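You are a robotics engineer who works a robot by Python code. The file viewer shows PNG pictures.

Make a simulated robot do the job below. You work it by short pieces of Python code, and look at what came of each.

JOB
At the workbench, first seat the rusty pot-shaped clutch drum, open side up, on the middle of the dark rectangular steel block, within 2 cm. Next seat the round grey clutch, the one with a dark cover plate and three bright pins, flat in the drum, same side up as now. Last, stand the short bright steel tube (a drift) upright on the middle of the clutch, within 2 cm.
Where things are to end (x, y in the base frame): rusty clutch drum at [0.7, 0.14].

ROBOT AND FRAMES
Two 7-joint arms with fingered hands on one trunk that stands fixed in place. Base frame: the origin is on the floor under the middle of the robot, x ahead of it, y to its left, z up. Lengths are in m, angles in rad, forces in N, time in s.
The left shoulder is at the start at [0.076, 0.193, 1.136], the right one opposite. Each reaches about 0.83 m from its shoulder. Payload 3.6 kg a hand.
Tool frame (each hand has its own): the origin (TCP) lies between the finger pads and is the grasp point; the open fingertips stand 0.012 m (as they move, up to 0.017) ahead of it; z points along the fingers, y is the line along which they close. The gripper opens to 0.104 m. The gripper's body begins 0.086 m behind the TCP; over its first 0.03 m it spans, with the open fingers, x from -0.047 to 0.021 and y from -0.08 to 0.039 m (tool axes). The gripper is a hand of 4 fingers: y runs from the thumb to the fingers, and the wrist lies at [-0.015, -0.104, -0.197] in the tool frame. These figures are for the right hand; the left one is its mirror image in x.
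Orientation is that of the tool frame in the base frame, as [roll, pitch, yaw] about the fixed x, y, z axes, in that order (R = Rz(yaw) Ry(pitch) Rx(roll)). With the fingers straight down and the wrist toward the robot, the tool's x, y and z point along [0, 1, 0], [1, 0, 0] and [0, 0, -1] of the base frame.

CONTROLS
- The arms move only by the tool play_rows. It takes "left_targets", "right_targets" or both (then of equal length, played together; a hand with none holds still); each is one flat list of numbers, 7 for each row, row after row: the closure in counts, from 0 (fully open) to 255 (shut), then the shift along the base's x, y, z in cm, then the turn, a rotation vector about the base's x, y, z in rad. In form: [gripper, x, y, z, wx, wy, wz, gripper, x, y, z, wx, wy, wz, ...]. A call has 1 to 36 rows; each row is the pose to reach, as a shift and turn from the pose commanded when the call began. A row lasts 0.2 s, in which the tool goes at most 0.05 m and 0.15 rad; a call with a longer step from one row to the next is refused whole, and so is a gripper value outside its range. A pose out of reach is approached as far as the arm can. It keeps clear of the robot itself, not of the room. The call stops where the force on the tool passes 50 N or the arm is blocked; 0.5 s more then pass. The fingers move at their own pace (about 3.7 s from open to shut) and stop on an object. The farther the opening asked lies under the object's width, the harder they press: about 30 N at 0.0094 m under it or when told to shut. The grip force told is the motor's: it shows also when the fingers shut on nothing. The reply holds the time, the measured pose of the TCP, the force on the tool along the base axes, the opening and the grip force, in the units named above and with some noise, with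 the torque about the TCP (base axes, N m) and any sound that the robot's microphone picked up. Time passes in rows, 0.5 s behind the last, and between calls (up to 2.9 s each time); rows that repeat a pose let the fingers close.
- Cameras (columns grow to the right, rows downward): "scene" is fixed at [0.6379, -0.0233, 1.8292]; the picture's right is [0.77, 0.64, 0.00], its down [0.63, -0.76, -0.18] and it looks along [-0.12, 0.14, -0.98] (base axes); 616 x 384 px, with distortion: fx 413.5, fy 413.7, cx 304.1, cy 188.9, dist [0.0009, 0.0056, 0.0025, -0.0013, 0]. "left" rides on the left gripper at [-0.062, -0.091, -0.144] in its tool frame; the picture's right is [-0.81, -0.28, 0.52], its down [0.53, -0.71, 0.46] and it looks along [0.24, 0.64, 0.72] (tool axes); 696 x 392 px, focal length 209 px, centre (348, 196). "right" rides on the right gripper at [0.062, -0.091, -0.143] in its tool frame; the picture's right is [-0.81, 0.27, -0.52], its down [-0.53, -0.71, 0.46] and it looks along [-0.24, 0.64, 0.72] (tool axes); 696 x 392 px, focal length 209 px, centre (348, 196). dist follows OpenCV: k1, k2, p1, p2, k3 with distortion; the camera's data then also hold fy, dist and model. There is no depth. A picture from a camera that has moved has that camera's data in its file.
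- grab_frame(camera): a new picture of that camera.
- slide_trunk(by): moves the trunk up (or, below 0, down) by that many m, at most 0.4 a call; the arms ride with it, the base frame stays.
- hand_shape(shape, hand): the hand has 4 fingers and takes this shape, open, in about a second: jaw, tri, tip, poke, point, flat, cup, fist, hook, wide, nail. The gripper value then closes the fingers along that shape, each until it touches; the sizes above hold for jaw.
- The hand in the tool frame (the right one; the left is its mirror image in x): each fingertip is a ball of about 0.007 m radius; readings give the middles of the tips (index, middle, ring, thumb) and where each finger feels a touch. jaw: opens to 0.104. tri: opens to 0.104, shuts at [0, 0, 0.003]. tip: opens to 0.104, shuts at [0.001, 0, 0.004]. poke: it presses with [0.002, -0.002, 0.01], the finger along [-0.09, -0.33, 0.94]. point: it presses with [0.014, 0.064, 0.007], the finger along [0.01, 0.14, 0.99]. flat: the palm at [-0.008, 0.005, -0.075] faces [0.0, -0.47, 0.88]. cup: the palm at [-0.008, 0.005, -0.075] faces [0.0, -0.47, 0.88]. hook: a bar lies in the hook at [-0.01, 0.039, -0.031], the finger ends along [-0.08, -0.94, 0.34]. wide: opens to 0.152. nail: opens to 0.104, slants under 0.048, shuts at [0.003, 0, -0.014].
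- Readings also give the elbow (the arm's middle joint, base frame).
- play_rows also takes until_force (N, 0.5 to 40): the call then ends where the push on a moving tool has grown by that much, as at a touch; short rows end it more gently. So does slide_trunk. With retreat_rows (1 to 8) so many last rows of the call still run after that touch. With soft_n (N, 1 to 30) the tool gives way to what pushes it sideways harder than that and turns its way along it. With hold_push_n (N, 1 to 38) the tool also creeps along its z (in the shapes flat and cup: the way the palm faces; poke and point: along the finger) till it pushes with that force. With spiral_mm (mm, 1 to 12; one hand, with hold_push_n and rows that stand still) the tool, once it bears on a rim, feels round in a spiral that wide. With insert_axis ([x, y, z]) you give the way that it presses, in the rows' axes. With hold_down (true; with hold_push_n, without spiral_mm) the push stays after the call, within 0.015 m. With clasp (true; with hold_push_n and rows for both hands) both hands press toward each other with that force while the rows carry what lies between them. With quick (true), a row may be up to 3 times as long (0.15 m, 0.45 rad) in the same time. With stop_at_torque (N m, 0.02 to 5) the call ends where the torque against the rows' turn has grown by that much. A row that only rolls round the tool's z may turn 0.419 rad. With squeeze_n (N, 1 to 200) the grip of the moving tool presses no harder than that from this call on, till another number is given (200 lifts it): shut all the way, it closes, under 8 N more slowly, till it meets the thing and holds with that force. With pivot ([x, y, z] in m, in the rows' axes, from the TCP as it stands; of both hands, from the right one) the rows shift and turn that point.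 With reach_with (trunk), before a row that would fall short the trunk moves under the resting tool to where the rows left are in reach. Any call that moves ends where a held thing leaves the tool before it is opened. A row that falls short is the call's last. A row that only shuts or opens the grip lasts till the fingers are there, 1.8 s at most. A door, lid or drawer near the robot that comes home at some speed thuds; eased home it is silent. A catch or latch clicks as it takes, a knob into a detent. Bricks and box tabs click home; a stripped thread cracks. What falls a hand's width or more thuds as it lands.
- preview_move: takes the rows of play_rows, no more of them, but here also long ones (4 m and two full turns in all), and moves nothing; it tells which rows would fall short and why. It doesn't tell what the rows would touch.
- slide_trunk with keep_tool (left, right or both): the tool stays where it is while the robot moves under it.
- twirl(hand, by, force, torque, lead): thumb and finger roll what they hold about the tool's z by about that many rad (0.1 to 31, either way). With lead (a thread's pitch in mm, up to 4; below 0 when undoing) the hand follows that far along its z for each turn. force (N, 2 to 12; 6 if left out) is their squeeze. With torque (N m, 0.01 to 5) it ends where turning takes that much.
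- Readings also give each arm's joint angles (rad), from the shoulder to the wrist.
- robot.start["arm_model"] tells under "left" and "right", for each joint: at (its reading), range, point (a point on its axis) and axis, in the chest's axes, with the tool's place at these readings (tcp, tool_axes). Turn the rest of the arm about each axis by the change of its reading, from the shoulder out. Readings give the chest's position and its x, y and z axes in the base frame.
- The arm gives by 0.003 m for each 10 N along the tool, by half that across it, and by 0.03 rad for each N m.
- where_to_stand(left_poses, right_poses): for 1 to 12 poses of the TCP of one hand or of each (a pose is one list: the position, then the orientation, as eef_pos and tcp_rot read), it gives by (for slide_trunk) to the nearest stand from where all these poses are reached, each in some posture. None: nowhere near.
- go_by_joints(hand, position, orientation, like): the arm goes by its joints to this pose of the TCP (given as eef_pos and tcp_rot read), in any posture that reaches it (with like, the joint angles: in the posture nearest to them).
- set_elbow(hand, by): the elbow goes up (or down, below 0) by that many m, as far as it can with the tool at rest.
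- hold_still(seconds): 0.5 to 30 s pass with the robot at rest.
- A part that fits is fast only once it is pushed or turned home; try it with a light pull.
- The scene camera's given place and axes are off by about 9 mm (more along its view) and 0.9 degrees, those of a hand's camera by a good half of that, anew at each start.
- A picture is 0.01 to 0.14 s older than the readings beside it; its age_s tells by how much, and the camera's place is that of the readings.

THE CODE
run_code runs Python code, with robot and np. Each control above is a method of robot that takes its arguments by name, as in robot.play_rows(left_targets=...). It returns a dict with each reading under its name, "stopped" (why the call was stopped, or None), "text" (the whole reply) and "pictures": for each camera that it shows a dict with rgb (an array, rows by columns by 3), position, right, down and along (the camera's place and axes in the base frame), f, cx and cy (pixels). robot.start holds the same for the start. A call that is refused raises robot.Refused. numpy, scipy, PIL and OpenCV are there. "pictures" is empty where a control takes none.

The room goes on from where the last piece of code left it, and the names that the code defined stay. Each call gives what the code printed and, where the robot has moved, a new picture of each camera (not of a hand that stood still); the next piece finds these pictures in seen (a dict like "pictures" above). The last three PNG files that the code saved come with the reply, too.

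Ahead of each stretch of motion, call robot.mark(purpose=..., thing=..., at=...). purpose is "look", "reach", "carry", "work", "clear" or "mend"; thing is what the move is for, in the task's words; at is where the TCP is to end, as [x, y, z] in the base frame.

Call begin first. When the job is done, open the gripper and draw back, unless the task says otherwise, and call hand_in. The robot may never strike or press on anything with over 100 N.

Request:
begin()

```text
The code runs in /workdir/runs/start0.
time: 0.0
left_eef_pos: [0.4179, 0.2714, 1.1991]
left_tcp_rot: [3.141, 0.0, 1.571]
left_contact_force: [-0.1, -0.2, -0.2]
left_moment: [-0.01, -0.03, 0.02]
left_finger_gap: 0.1035
left_gripper_force: 0.0
left_shape: jaw
left_fingertips: [[-0.006, 0.0581, 0.0035], [0.0113, 0.0593, 0.0041], [0.0276, 0.0598, 0.0003], [0.0001, -0.0582, 0.0014]]
left_joint angles: [2.248, 1.101, -0.731, 2.04, 1.541, -2.011, 0.84]
left_elbow: [0.2262, 0.4623, 1.1801]
right_eef_pos: [0.527, -0.1078, 1.1077]
right_tcp_rot: [-3.14, 0.0, 1.571]
right_contact_force: [1.2, 0.6, -0.7]
right_moment: [-0.02, -0.02, -0.04]
right_finger_gap: 0.1038
right_gripper_force: 0.2
right_shape: jaw
right_fingertips: [[0.0058, 0.0585, 0.0033], [-0.011, 0.0592, 0.0043], [-0.0285, 0.0589, -0.0006], [0.0001, -0.0582, 0.0019]]
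right_joint angles: [2.066, 0.606, -0.949, 1.923, -2.044, 1.908, -2.082]
right_elbow: [0.3442, -0.3503, 1.1417]
trunk travel left (down, up): [-0.37, 0.166]
chest position: [0.0589, -0.0006, 1.1471]
chest axes: [[0.8623, -0.0004, -0.5065], [0.0004, 1.0, 0.0], [0.5065, -0.0002, 0.8623]]
at 0 s; pictures: scene, right, left
```

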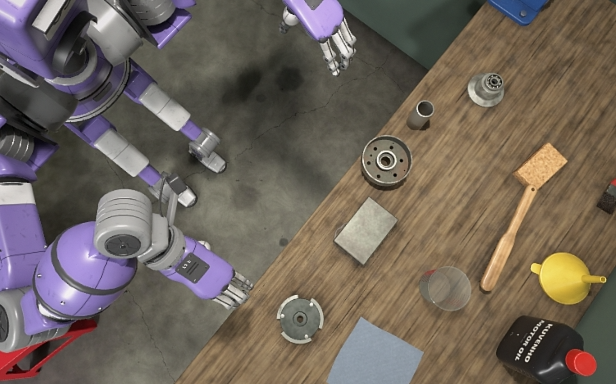

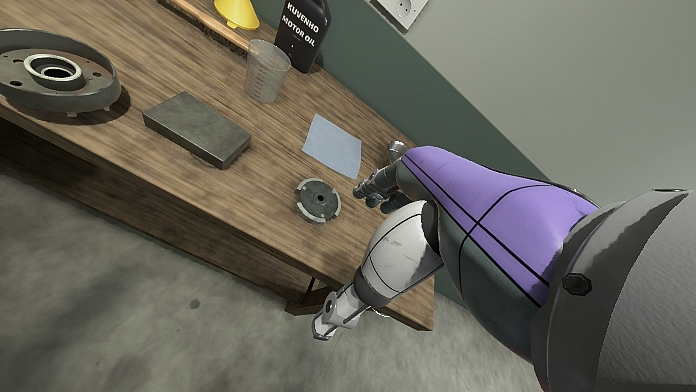

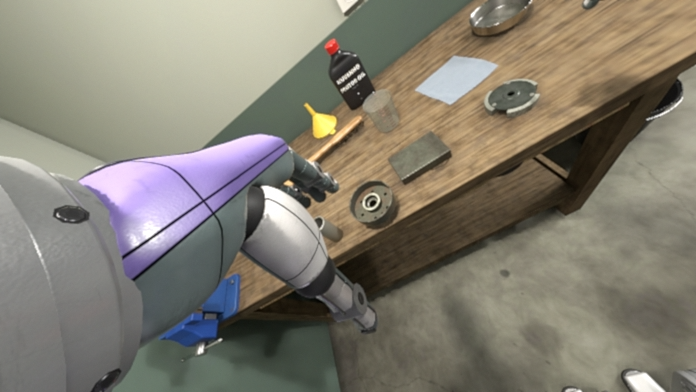

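```python
from PIL import Image
import cv2
S=robot.start
print(S.keys())
for k,p in S['pictures'].items():
    print(k,{a:(b if a!='rgb' else b.shape) for a,b in p.items()})
print(S['arm_model'])
def crop(p,box,s,name):
    im=Image.fromarray(p['rgb']).crop(box)
    im=im.resize((im.width*s,im.height*s),Image.BICUBIC); im.save(name)
P0=S['pictures']
crop(P0['scene'],(320,80,460,280),6,'a.png')
crop(P0['right'],(0,0,360,240),4,'b.png')
crop(P0['left'],(290,60,560,260),5,'c.png')
```

```text
dict_keys(['stopped', 'text', 'time', 'left_eef_pos', 'left_tcp_rot', 'left_contact_force', 'left_moment', 'left_finger_gap', 'left_gripper_force', 'left_shape', 'left_fingertips', 'left_joint angles', 'left_elbow', 'right_eef_pos', 'right_tcp_rot', 'right_contact_force', 'right_moment', 'right_finger_gap', 'right_gripper_force', 'right_shape', 'right_fingertips', 'right_joint angles', 'right_elbow', 'trunk travel left (down, up)', 'chest position', 'chest axes', 'pictures', 'arm_model'])
scene {'position': array([ 0.6379, -0.0233,  1.8292]), 'right': array([0.7715, 0.6362, 0.    ]), 'down': array([ 0.6253, -0.7583, -0.1844]), 'along': array([-0.1173,  0.1423, -0.9829]), 'f': 413.5, 'cx': 304.1, 'cy': 188.9, 'fy': 413.7, 'dist': array([ 0.0009,  0.0056,  0.0025, -0.0013,  0.    ]), 'model': 'radial', 'age_s': 0.028, 'rgb': (384, 616, 3)}
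right {'position': array([ 0.4355, -0.046 ,  1.2505]), 'right': array([ 0.274 , -0.81  ,  0.5184]), 'down': array([-0.713 , -0.5329, -0.4558]), 'along': array([ 0.6454, -0.2448, -0.7235]), 'f': 209.2, 'cx': 348.0, 'cy': 196.0, 'age_s': 0.039, 'rgb': (392, 696, 3)}
left {'position': array([0.3255, 0.2086, 1.3422]), 'right': array([-0.2768, -0.8104, -0.5164]), 'down': array([-0.7136,  0.5333, -0.4545]), 'along': array([ 0.6436,  0.2426, -0.7258]), 'f': 209.2, 'cx': 348.0, 'cy': 196.0, 'age_s': 0.051, 'rgb': (392, 696, 3)}
{'left': {'at': [2.24729, 1.10165, -0.73164, 2.04081, 1.5413, -2.0101, 0.8395], 'range': [[-1.15192, 2.96706], [-0.40143, 2.56563], [-2.56563, 2.56563], [0.03491, 2.51327], [-2.86234, 2.86234], [-2.00713, 2.00713], [-3.00197, 3.00197]], 'point': [[0.02, 0.1246, 0.0], [0.02, 0.1926, 0.0], [0.053, 0.2761, 0.0265], [0.1299, 0.4621, 0.1161], [0.1243, 0.4193, 0.2026], [0.0928, 0.2874, 0.3439], [0.1436, 0.2874, 0.3228]], 'axis': [[0.0, -1.0, 0.0], [-0.626, 0.0, 0.7798], [-0.3525, -0.892, -0.283], [0.9358, -0.3364, -0.1054], [0.1607, 0.6732, -0.7218], [-0.286, -0.6682, -0.6869], [-0.9233, 0.0004, 0.384]], 'slides': [False, False, False, False, False, False, False], 'tcp': [0.2827, 0.2723, 0.2267], 'tool_axes': [[0.0002, 1.0, -0.0005], [0.8623, 0.0001, 0.5063], [0.5063, -0.0006, -0.8623]]}, 'right': {'at': [2.06682, 0.60598, -0.94876, 1.92265, -2.04448, 1.90695, -2.082], 'range': [[-1.15192, 2.96706], [-0.40143, 2.56563], [-2.56563, 2.56563], [0.03491, 2.51327], [-2.86234, 2.86234], [-2.00713, 2.00713], [-3.00197, 3.00197]], 'point': [[0.02, -0.1246, 0.0], [0.02, -0.1926, 0.0], [0.0877, -0.2459, 0.0366], [0.2493, -0.3508, 0.1434], [0.2587, -0.2838, 0.2125], [0.2337, -0.1226, 0.3208], [0.2845, -0.1226, 0.2997]], 'axis': [[0.0, -1.0, 0.0], [0.4759, 0.0, -0.8795], [0.7229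, -0.5696, 0.3912], [-0.6787, -0.479, 0.5567], [-0.1274, 0.8234, 0.553], [-0.334, 0.4894, -0.8056], [0.9237, -0.0004, -0.3832]], 'slides': [False, False, False, False, False, False, False], 'tcp': [0.4237, -0.1077, 0.2037], 'tool_axes': [[0.0004, 1.0, 0.0001], [0.8619, -0.0004, 0.507], [0.507, -0.0001, -0.8619]]}}
at 0 s; pictures: a.png, b.png, c.png
```

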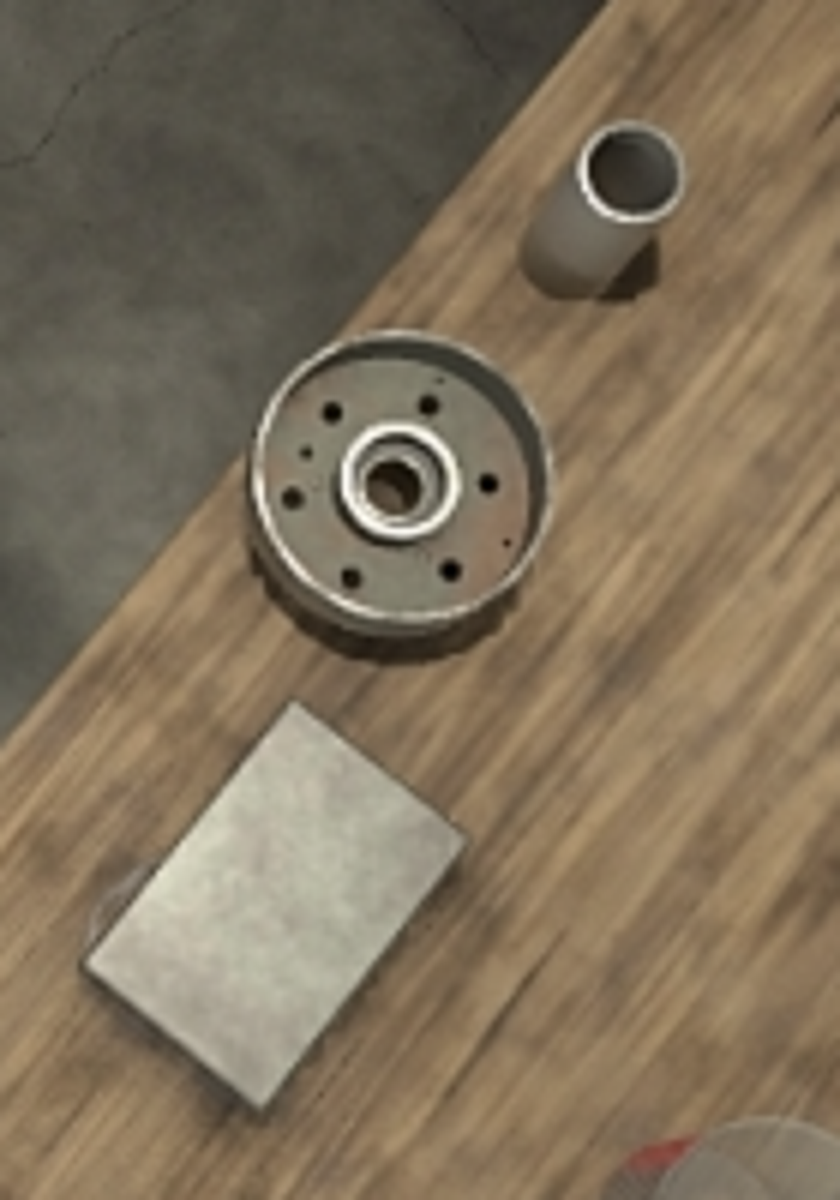

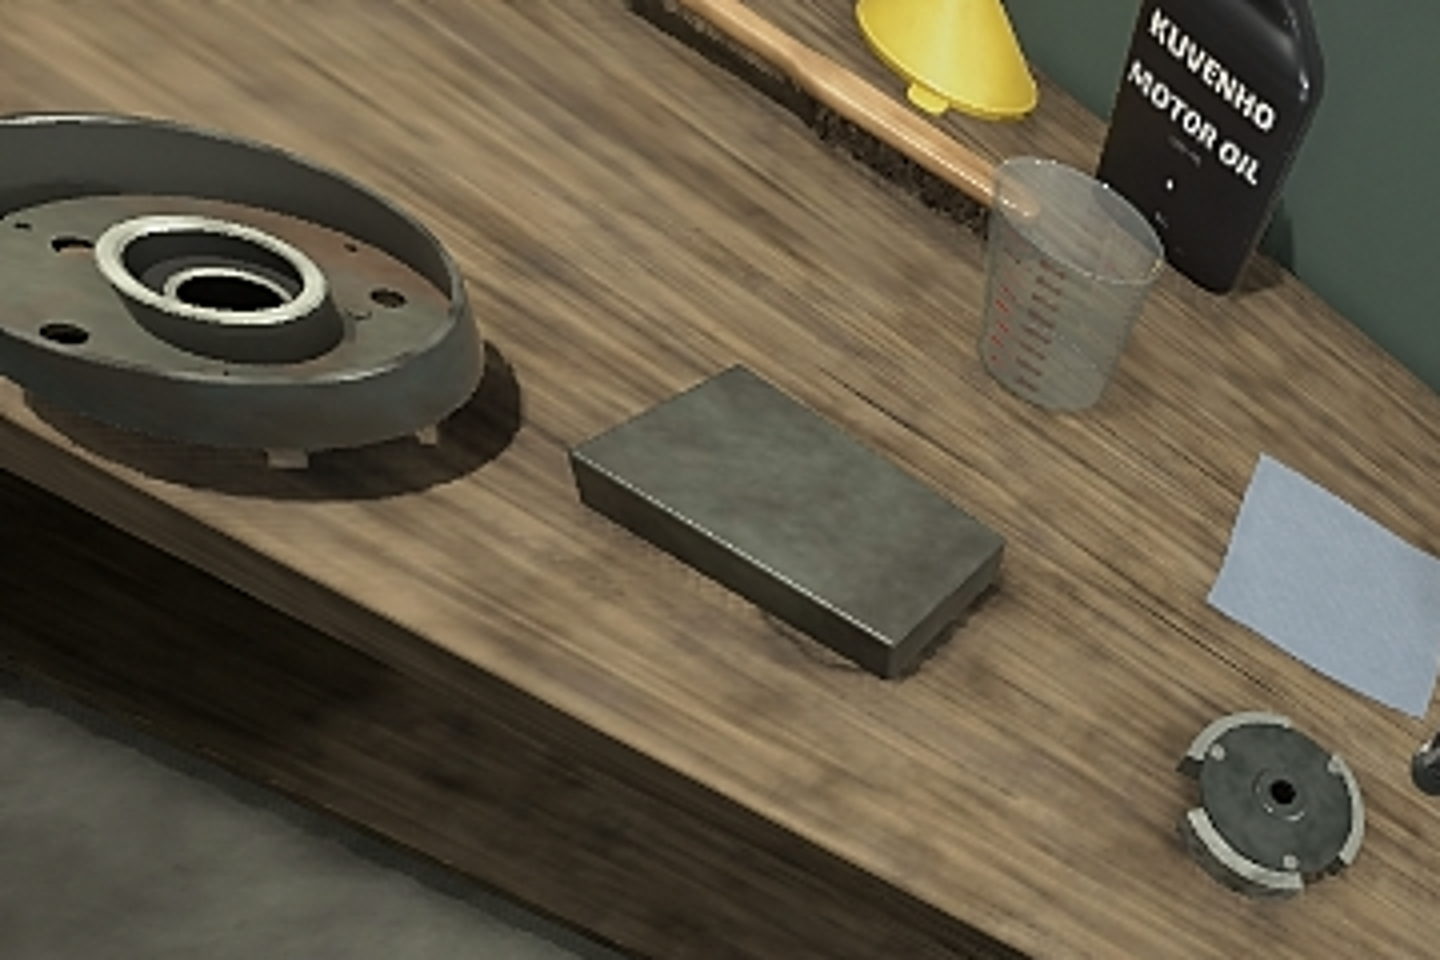

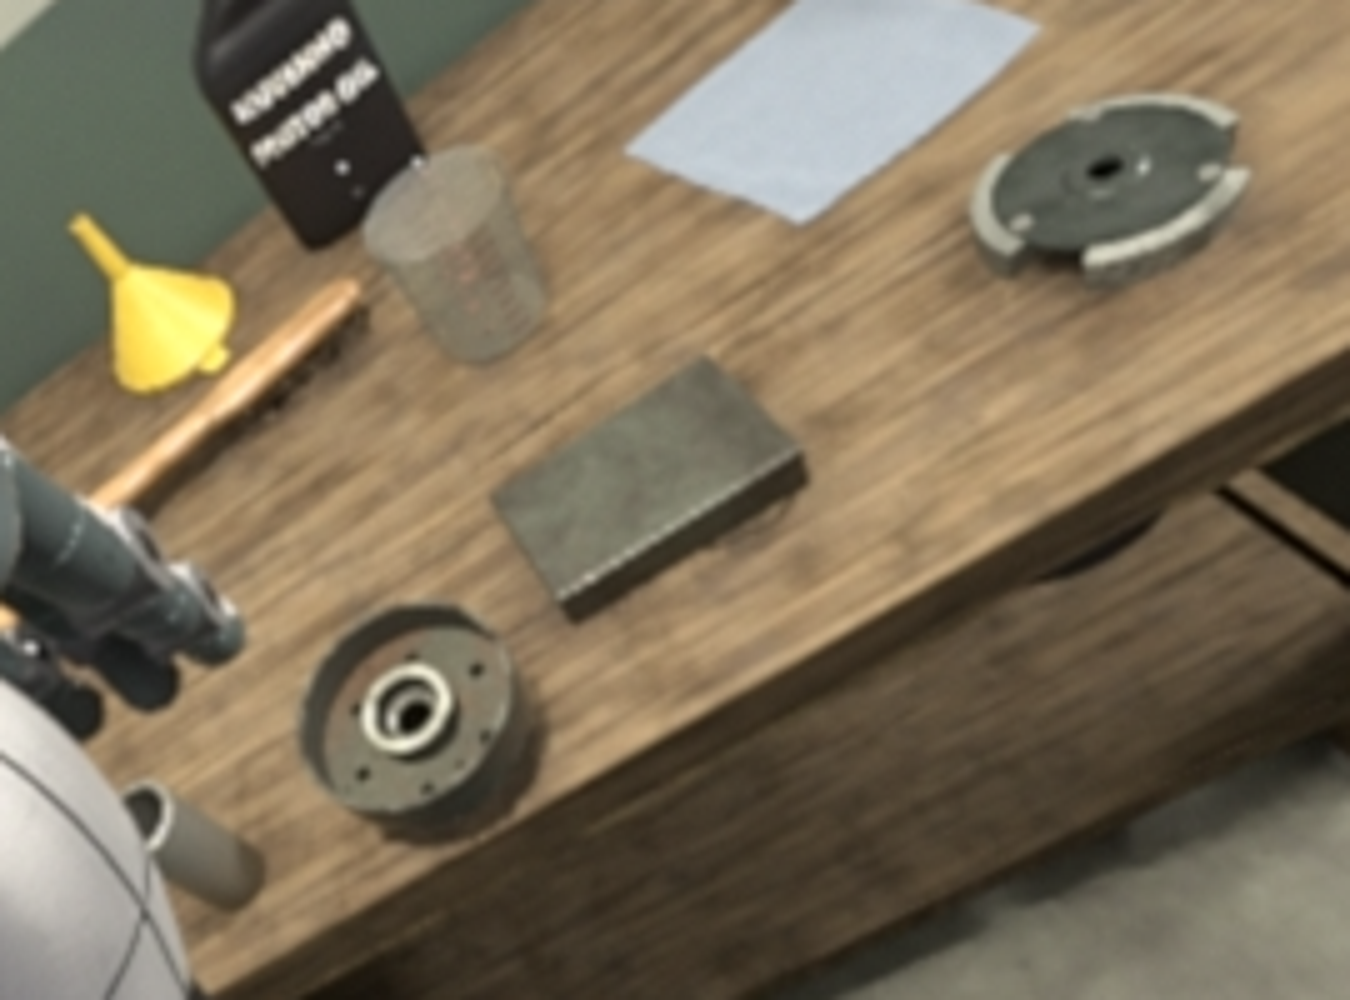

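```python
def ray(p,u,v):
    if 'dist' in p:
        K=np.array([[p['f'],0,p['cx']],[0,p['fy'],p['cy']],[0,0,1]])
        x,y=cv2.undistortPoints(np.array([[[u,v]]],float),K,np.array(p['dist']))[0,0]
    else:
        x=(u-p['cx'])/p['f'];y=(v-p['cy'])/p['f']
    d=x*np.array(p['right'])+y*np.array(p['down'])+np.array(p['along'])
    return np.array(p['position']),d/np.linalg.norm(d)
def proj(p,X):
    X=np.atleast_2d(X)-np.array(p['position'])
    x=X@p['right']/(X@p['along']);y=X@p['down']/(X@p['along'])
    if 'dist' in p:
        k1,k2,p1,p2,k3=p['dist'];r2=x*x+y*y;c=1+k1*r2+k2*r2*r2
        x,y=x*c+2*p1*x*y+p2*(r2+2*x*x),y*c+p1*(r2+2*y*y)+2*p2*x*y
        return np.c_[x*p['f']+p['cx'],y*p['fy']+p['cy']]
    return np.c_[x*p['f']+p['cx'],y*p['f']+p['cy']]
def tri(rs):
    A=np.zeros((3,3));b=np.zeros(3)
    for o,d in rs:
        M=np.eye(3)-np.outer(d,d);A+=M;b+=M@o
    X=np.linalg.solve(A,b)
    return X,[round(float(np.linalg.norm(np.cross(X-o,d))),4) for o,d in rs]
def onz(p,u,v,z):
    o,d=ray(p,u,v);return o+d*(z-o[2])/d[2]
np.set_printoptions(precision=4,suppress=True)
sc=lambda x,y:(320+x/6,80+y/6)
rc=lambda x,y:(x/4,y/4)
lc=lambda x,y:(290+x/5,60+y/5)
pts={'A':(sc(297,701),rc(570,452),lc(560,603)),'B':(sc(468,843),rc(740,365),lc(490,495)),'C':(sc(262,1108),rc(1004,543),lc(705,352)),'D':(sc(85,965),rc(892,645),lc(802,450)),
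'hub':(sc(400,480),rc(212,268),lc(407,709)),'clutch':((300.5,318.5),rc(1283,792),lc(1105,167))}
for k,(a,b,c) in pts.items():
    rs=[ray(P0['scene'],*a),ray(P0['right'],*b),ray(P0['left'],*c)]
    print(k,tri(rs),tri(rs[1:])[0],tri(rs[:2])[0])
crop(P0['scene'],(265,283,335,353),12,'a.png')
crop(P0['right'],(280,165,355,235),12,'b.png')
crop(P0['right'],(0,15,145,135),9,'c.png')
```

```text
A (array([0.653 , 0.1998, 0.9061]), [0.0091, 0.0039, 0.006]) [0.6539 0.2053 0.9052] [0.6499 0.1935 0.913 ]
B (array([0.7356, 0.1977, 0.9114]), [0.01, 0.0036, 0.0079]) [0.7398 0.2045 0.908 ] [0.7316 0.1916 0.9158]
C (array([0.7372, 0.0694, 0.9079]), [0.0065, 0.0036, 0.006]) [0.7396 0.0728 0.9061] [0.7347 0.067  0.9075]
D (array([0.6545, 0.0696, 0.9037]), [0.0069, 0.0035, 0.0045]) [0.6549 0.0733 0.9039] [0.6519 0.0667 0.9078]
hub (array([0.6299, 0.2871, 0.9288]), [0.0105, 0.004, 0.0081]) [0.6318 0.295  0.9262] [0.627  0.2783 0.9351]
clutch (array([ 0.703 , -0.1105,  0.8997]), [0.0026, 0.0014, 0.0028]) [ 0.7047 -0.1099  0.8983] [ 0.702  -0.1113  0.8988]
at 0 s; pictures: a.png, b.png, c.png
```

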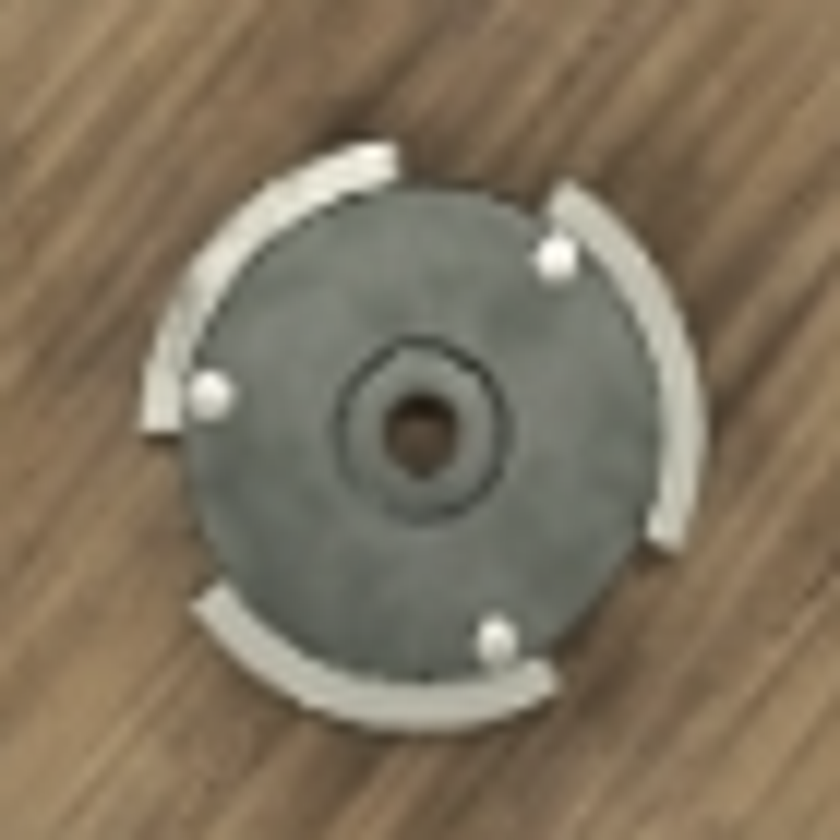

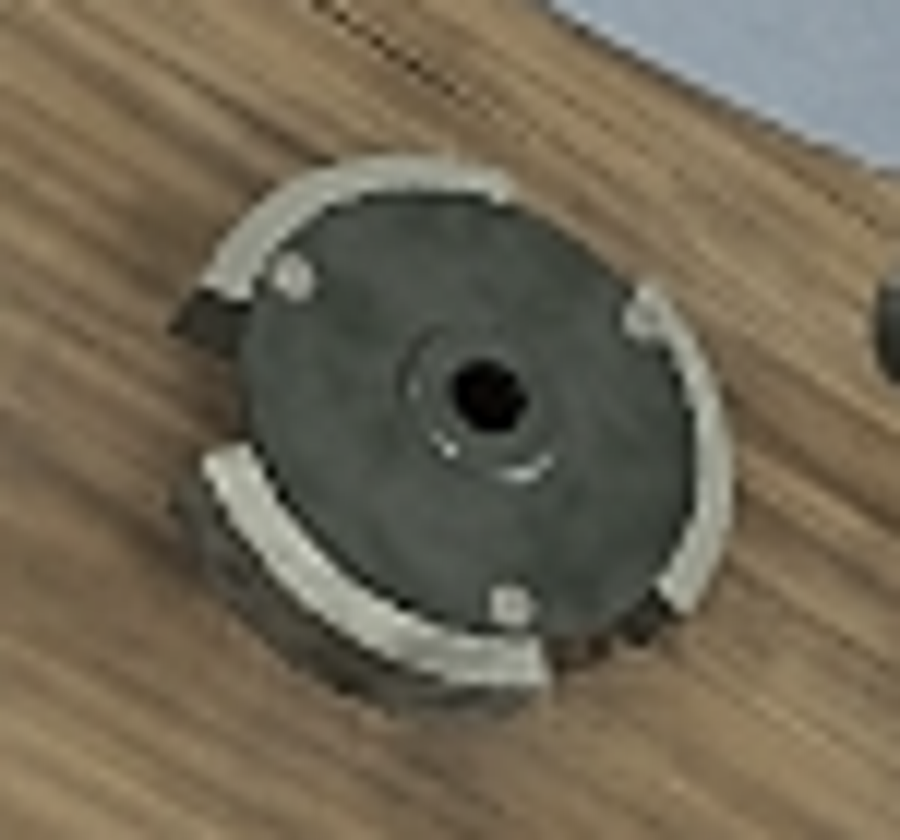

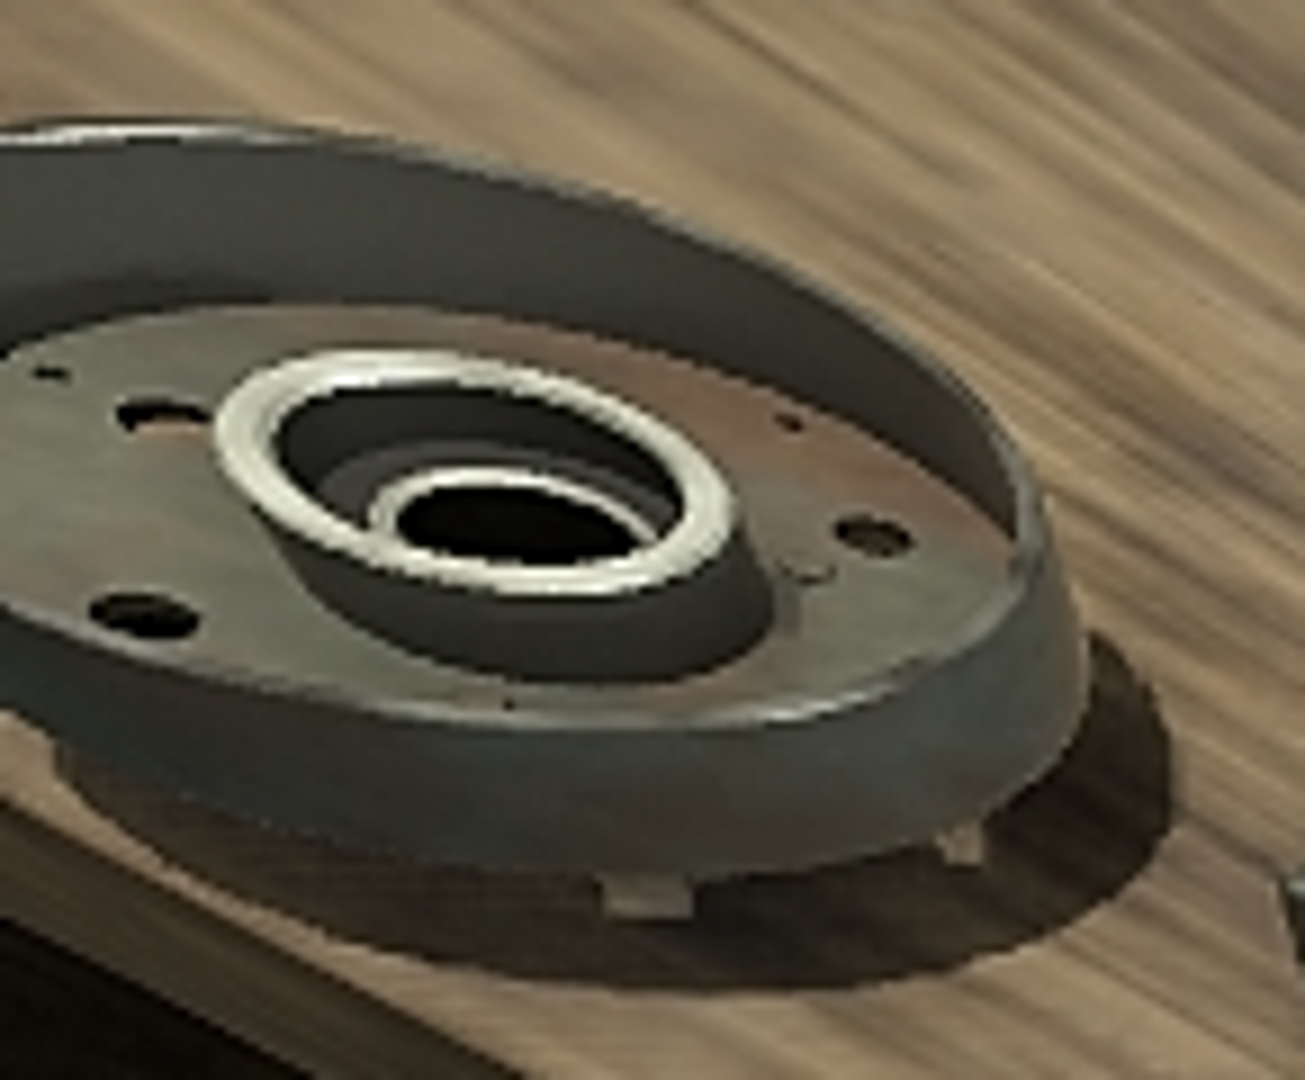

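```python
def grab(cam,n=6):
    ps=[robot.grab_frame(camera=cam)['pictures'][cam] for _ in range(n)]
    p=dict(ps[-1]);p['rgb']=np.mean([q['rgb'].astype(float) for q in ps],0).round().astype(np.uint8)
    for k in ['position','right','down','along']: p[k]=np.mean([q[k] for q in ps],0)
    return p
A0={c:grab(c,5) for c in ['scene','left','right']}
for c in A0: print(c,A0[c]['position'],A0[c]['along'])
pi=np.pi
for yaw in [0,0.3,0.5,0.7]:
    r=robot.where_to_stand(right_poses=[[0.704,-0.11,0.89,pi,0,pi/2+yaw],[0.70,0.14,0.96,pi,0,pi/2+yaw],[0.70,0.14,1.02,pi,0,pi/2+yaw]])
    print('R',yaw,r['text'])
for yaw in [0.3,0,-0.3,-0.5]:
    r=robot.where_to_stand(left_poses=[[0.63,0.295,0.92,pi,0,pi/2+yaw],[0.70,0.14,0.95,pi,0,pi/2+yaw],[0.70,0.14,1.08,pi,0,pi/2+yaw],[0.64,0.41,0.94,pi,0,pi/2+yaw]])
    print('L',yaw,r['text'])
crop(A0['scene'],(0,0,616,384),2,'a.png')
crop(A0['left'],(0,0,696,392),2,'b.png')
crop(A0['right'],(0,0,696,392),2,'c.png')
```

```text
scene [ 0.6379 -0.0233  1.8292] [-0.1173  0.1423 -0.9829]
left [0.3255 0.2086 1.3422] [ 0.6436  0.2426 -0.7258]
right [ 0.4355 -0.046   1.2505] [ 0.6454 -0.2448 -0.7235]
R 0 by: None
R 0.3 by: None
R 0.5 by: None
R 0.7 by: None
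L 0.3 by: 0.0
L 0 by: 0.0
L -0.3 by: 0.0
L -0.5 by: 0.0
at 0 s; pictures: scene, a.png, b.png, c.png
```

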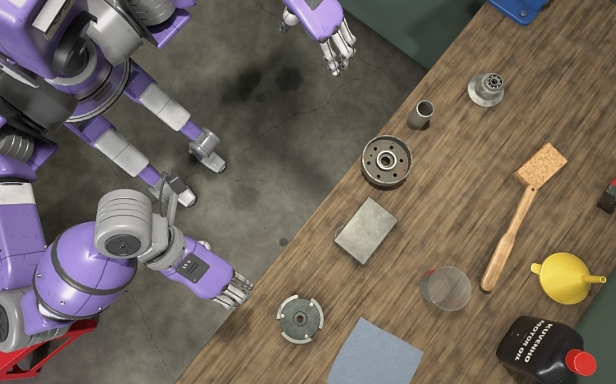

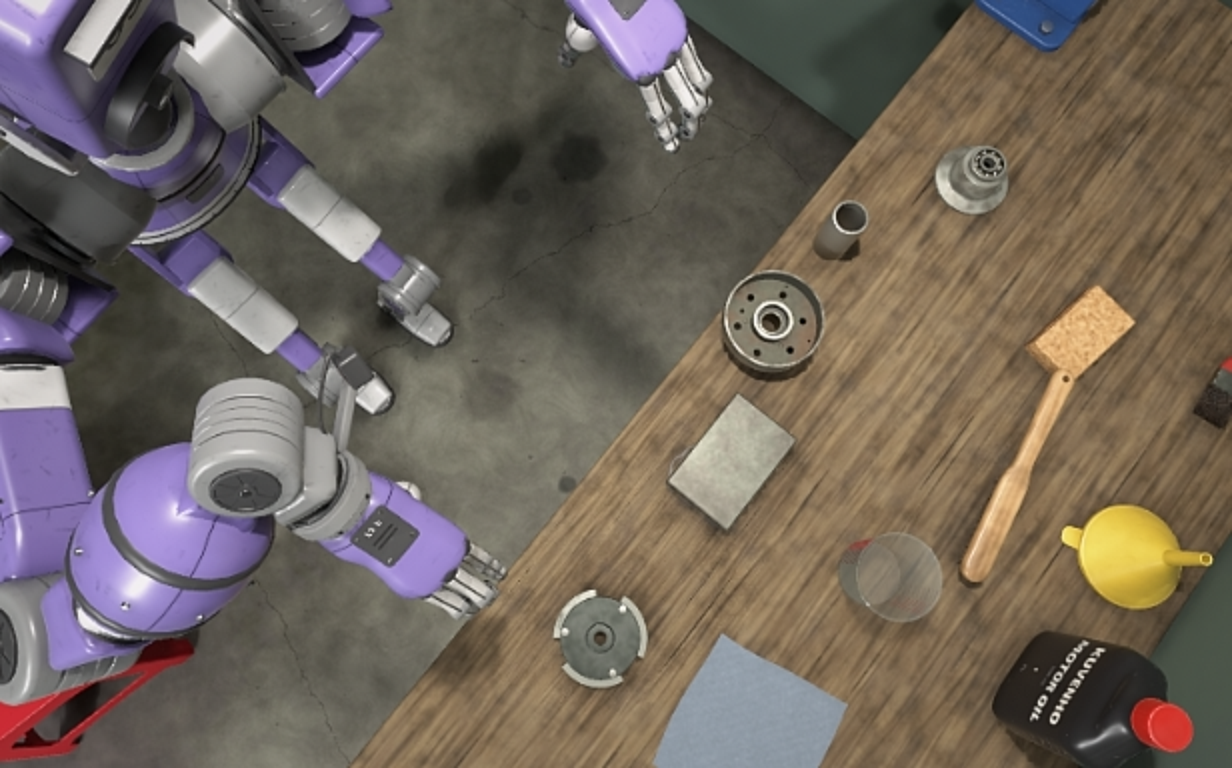

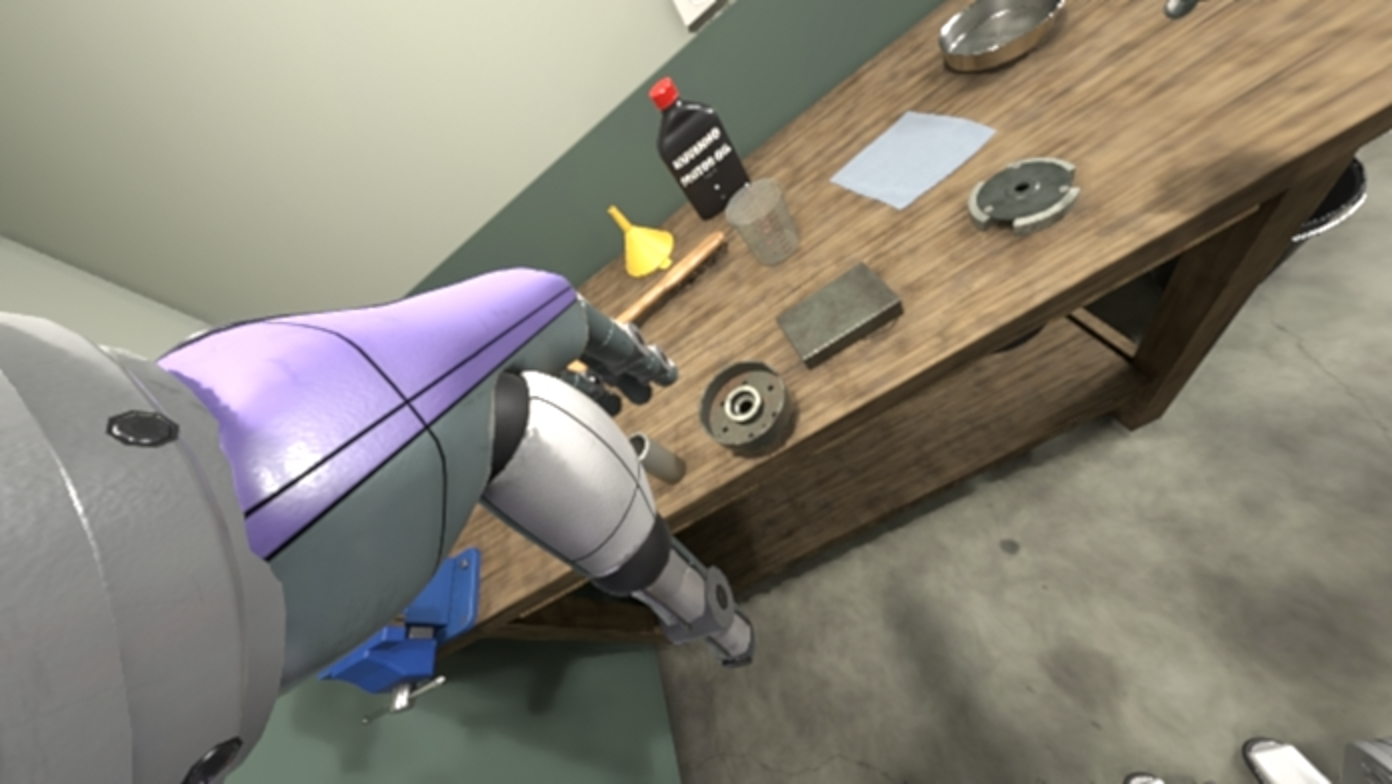

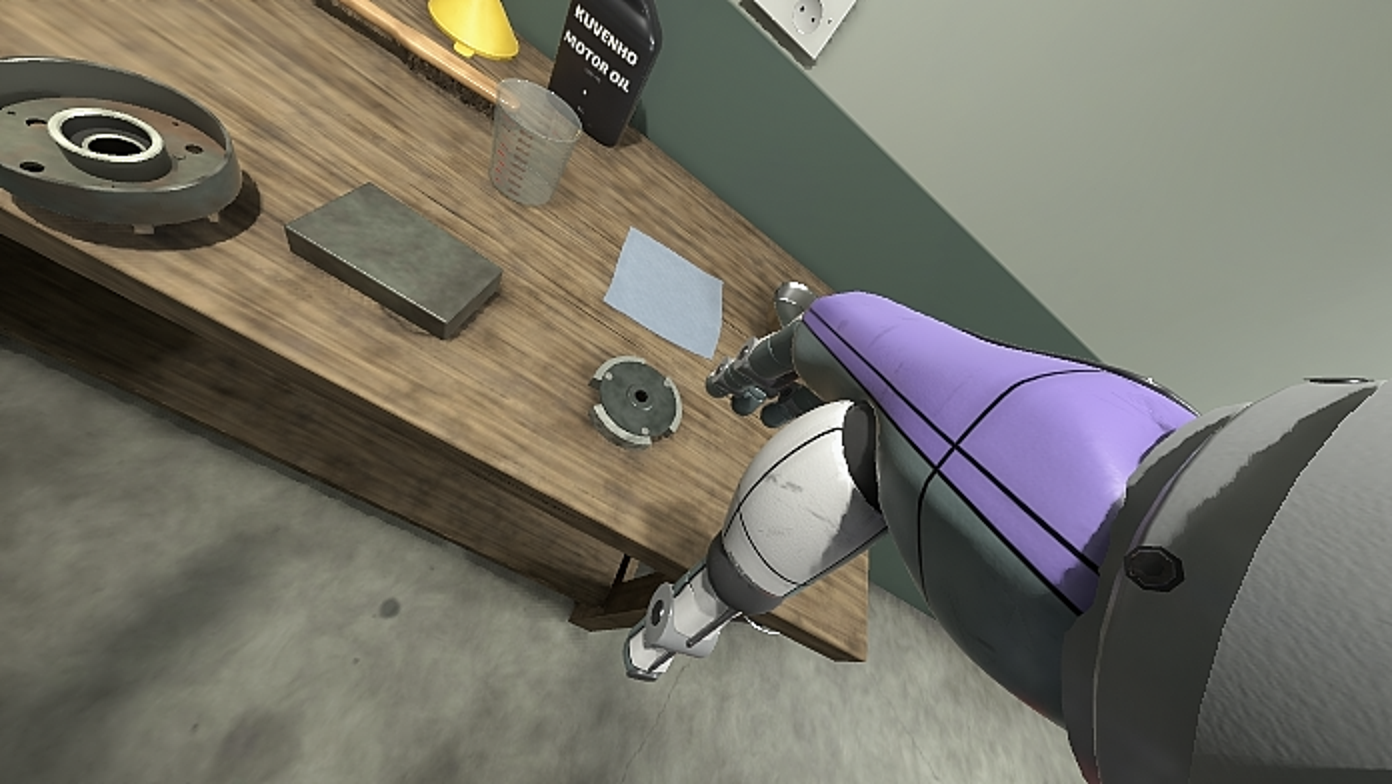

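```python
def ws(h,poses):
    return robot.where_to_stand(**{h+'_poses':poses}).get('by')
for z in [0.93,0.96,0.99]:
    print('R block z',z,[(y,ws('right',[[0.697,0.139,z,pi,0,pi/2+y]])) for y in [0,0.2,0.4,0.6,0.8,1.0]])
for z in [0.89,0.95,1.0]:
    print('L clutch z',z,[(y,ws('left',[[0.704,-0.11,z,pi,0,pi/2+y]])) for y in [0,-0.2,-0.4,-0.6,-0.8,-1.0]])
print('R clutch',[(y,ws('right',[[0.704,-0.11,0.89,pi,0,pi/2+y]])) for y in [-0.8,-0.4,0,0.4,0.8,1.2]])
```

```text
R block z 0.93 [(0, None), (0.2, None), (0.4, None), (0.6, None), (0.8, None), (1.0, None)]
R block z 0.96 [(0, None), (0.2, None), (0.4, None), (0.6, None), (0.8, None), (1.0, None)]
R block z 0.99 [(0, None), (0.2, None), (0.4, None), (0.6, None), (0.8, None), (1.0, None)]
L clutch z 0.89 [(0, None), (-0.2, None), (-0.4, None), (-0.6, None), (-0.8, None), (-1.0, None)]
L clutch z 0.95 [(0, None), (-0.2, None), (-0.4, None), (-0.6, None), (-0.8, None), (-1.0, None)]
L clutch z 1.0 [(0, None), (-0.2, None), (-0.4, None), (-0.6, None), (-0.8, None), (-1.0, None)]
R clutch [(-0.8, -0.2), (-0.4, -0.1), (0, -0.1), (0.4, -0.2), (0.8, -0.2), (1.2, None)]
at 0 s; pictures: scene
```

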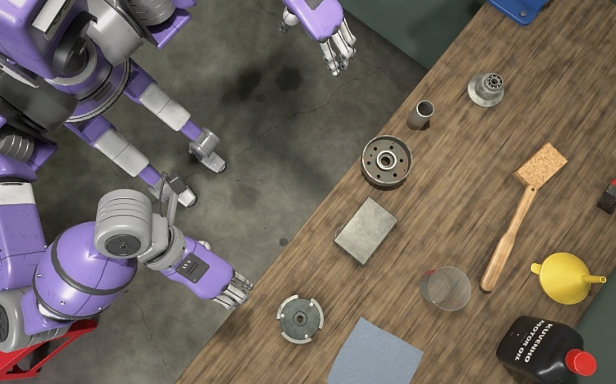

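```python
from scipy.spatial.transform import Rotation as Rot
from scipy.optimize import least_squares
def Rof(rpy): return Rot.from_euler('xyz',rpy)
def row(g,p0,R0,p,R): return [float(g)]+list((np.array(p)-p0)*100)+list((R*R0.inv()).as_rotvec())
pR=np.array(S['right_eef_pos']);RR=Rof(S['right_tcp_rot'])
pL=np.array(S['left_eef_pos']);RL=Rof(S['left_tcp_rot'])
for y in [0,0.4]:
    print(robot.preview_move(right_targets=row(0,pR,RR,[0.704,-0.11,0.89],Rof([pi,0,pi/2+y])))['text'])
    print(robot.preview_move(right_targets=row(0,pR,RR,[0.697,0.139,0.95],Rof([pi,0,pi/2+y])))['text'])
    print(robot.preview_move(left_targets=row(0,pL,RL,[0.704,-0.11,0.89],Rof([pi,0,pi/2-y])))['text'])
    print(robot.preview_move(left_targets=row(0,pL,RL,[0.697,0.139,0.95],Rof([pi,0,pi/2-y])))['text'])
    print()
for z in [0.6,0.7,0.8,0.9,1.0,1.1]:
    print(z,[(x,ws('right',[[x,-0.18,z,pi,0,pi/2]])) for x in [0.66,0.7,0.72,0.74,0.76,0.78,0.8]])
```

```text
every row is in reach
right fingertips at the last pose, as now bent (base frame): [[0.762, -0.104, 0.887], [0.763, -0.121, 0.886], [0.763, -0.138, 0.89], [0.645, -0.11, 0.888]]
right hand would fall short: row 1 (row 1: joint 2 at its end (1 is at the shoulder); short by 0.007 m and 0.0 rad; no clear posture reaches the last pose from here; it does with the tool turned by [0.192, -0.192, 0.0] rad about the base axes; with reach_with the robot looks for a place from which the rows are in reach)
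right fingertips at the last pose, as now bent (base frame): [[0.755, 0.145, 0.947], [0.756, 0.128, 0.946], [0.756, 0.111, 0.95], [0.638, 0.139, 0.948]]
left hand would fall short: row 1 (row 1: the arm would meet the other arm; short by 0.06 m and 0.0 rad; the last pose is in reach with the trunk moved by -0.25 m; with reach_with the robot looks for a place from which the rows are in reach)
left fingertips at the last pose, as now bent (base frame): [[0.761, -0.115, 0.887], [0.762, -0.098, 0.886], [0.763, -0.081, 0.89], [0.644, -0.109, 0.888]]
every row is in reach
left fingertips at the last pose, as now bent (base frame): [[0.754, 0.134, 0.947], [0.755, 0.151, 0.946], [0.756, 0.168, 0.95], [0.637, 0.14, 0.948]]

every row is in reach
right fingertips at the last pose, as now bent (base frame): [[0.755, -0.082, 0.887], [0.763, -0.097, 0.886], [0.77, -0.113, 0.89], [0.65, -0.133, 0.888]]
every row is in reach
right fingertips at the last pose, as now bent (base frame): [[0.748, 0.167, 0.947], [0.756, 0.152, 0.946], [0.763, 0.136, 0.95], [0.643, 0.116, 0.948]]
every row is in reach
left fingertips at the last pose, as now bent (base frame): [[0.755, -0.137, 0.887], [0.762, -0.122, 0.886], [0.77, -0.107, 0.89], [0.649, -0.086, 0.888]]
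every row is in reach
left fingertips at the last pose, as now bent (base frame): [[0.748, 0.112, 0.947], [0.755, 0.127, 0.946], [0.763, 0.142, 0.95], [0.642, 0.163, 0.948]]

0.6 [(0.66, -0.2), (0.7, -0.3), (0.72, -0.3), (0.74, -0.3), (0.76, -0.3), (0.78, -0.3), (0.8, -0.3)]
0.7 [(0.66, -0.1), (0.7, -0.2), (0.72, -0.3), (0.74, -0.3), (0.76, -0.3), (0.78, -0.3), (0.8, -0.3)]
0.8 [(0.66, -0.1), (0.7, -0.2), (0.72, -0.3), (0.74, -0.3), (0.76, -0.3), (0.78, -0.3), (0.8, -0.3)]
0.9 [(0.66, 0.0), (0.7, -0.1), (0.72, -0.1), (0.74, -0.1), (0.76, -0.2), (0.78, None), (0.8, None)]
1.0 [(0.66, 0.0), (0.7, 0.0), (0.72, 0.0), (0.74, 0.0), (0.76, None), (0.78, None), (0.8, None)]
1.1 [(0.66, 0.0), (0.7, 0.0), (0.72, 0.0), (0.74, None), (0.76, None), (0.78, None), (0.8, None)]
at 0 s; pictures: scene
```

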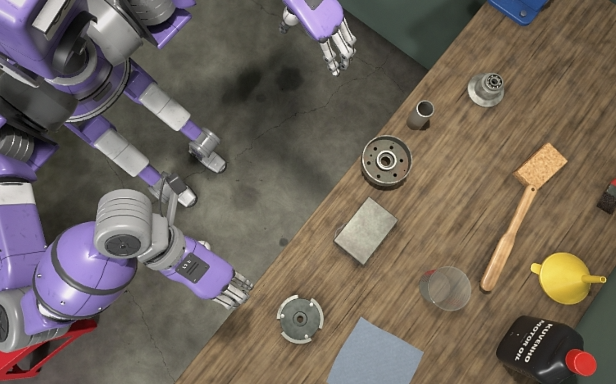

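```python
from PIL import ImageDraw
def zoom(p,box,s,name,curves=(),gain=1.0,grid=True):
    a=np.clip((p['rgb']/255.)**(1/gain)*255,0,255).astype(np.uint8)
    im=Image.fromarray(a).crop(box);im=im.resize((im.width*s,im.height*s),Image.BICUBIC)
    d=ImageDraw.Draw(im)
    if grid:
        for u in range((box[0]+9)//10*10,box[2],10):
            d.line([((u-box[0])*s,0),((u-box[0])*s,8)],fill=(255,255,0)); d.text(((u-box[0])*s+2,8),str(u),fill=(255,255,0))
        for v in range((box[1]+9)//10*10,box[3],10):
            d.line([(0,(v-box[1])*s),(8,(v-box[1])*s)],fill=(255,255,0)); d.text((10,(v-box[1])*s-5),str(v),fill=(255,255,0))
    cols=[(255,0,0),(0,255,0),(0,160,255),(255,0,255),(255,255,0),(0,255,255)]
    for i,C in enumerate(curves):
        uv=(proj(p,C)-np.array(box[:2]))*s
        for x,y in uv: d.ellipse([x-1.2,y-1.2,x+1.2,y+1.2],fill=cols[i%6])
    im.save(name)
def circ(c,r,z,n=72):
    t=np.linspace(0,2*pi,n,endpoint=False);return np.c_[c[0]+r*np.cos(t),c[1]+r*np.sin(t),np.full(n,z)]
zoom(A0['scene'],(355,92,445,196),11,'a.png',gain=1.3)
zoom(A0['left'],(305,170,405,250),13,'b.png',gain=1.3)
zoom(A0['left'],(475,70,550,125),16,'c.png',gain=1.3)
```

```text
at 0 s; pictures: a.png, b.png, c.png
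```

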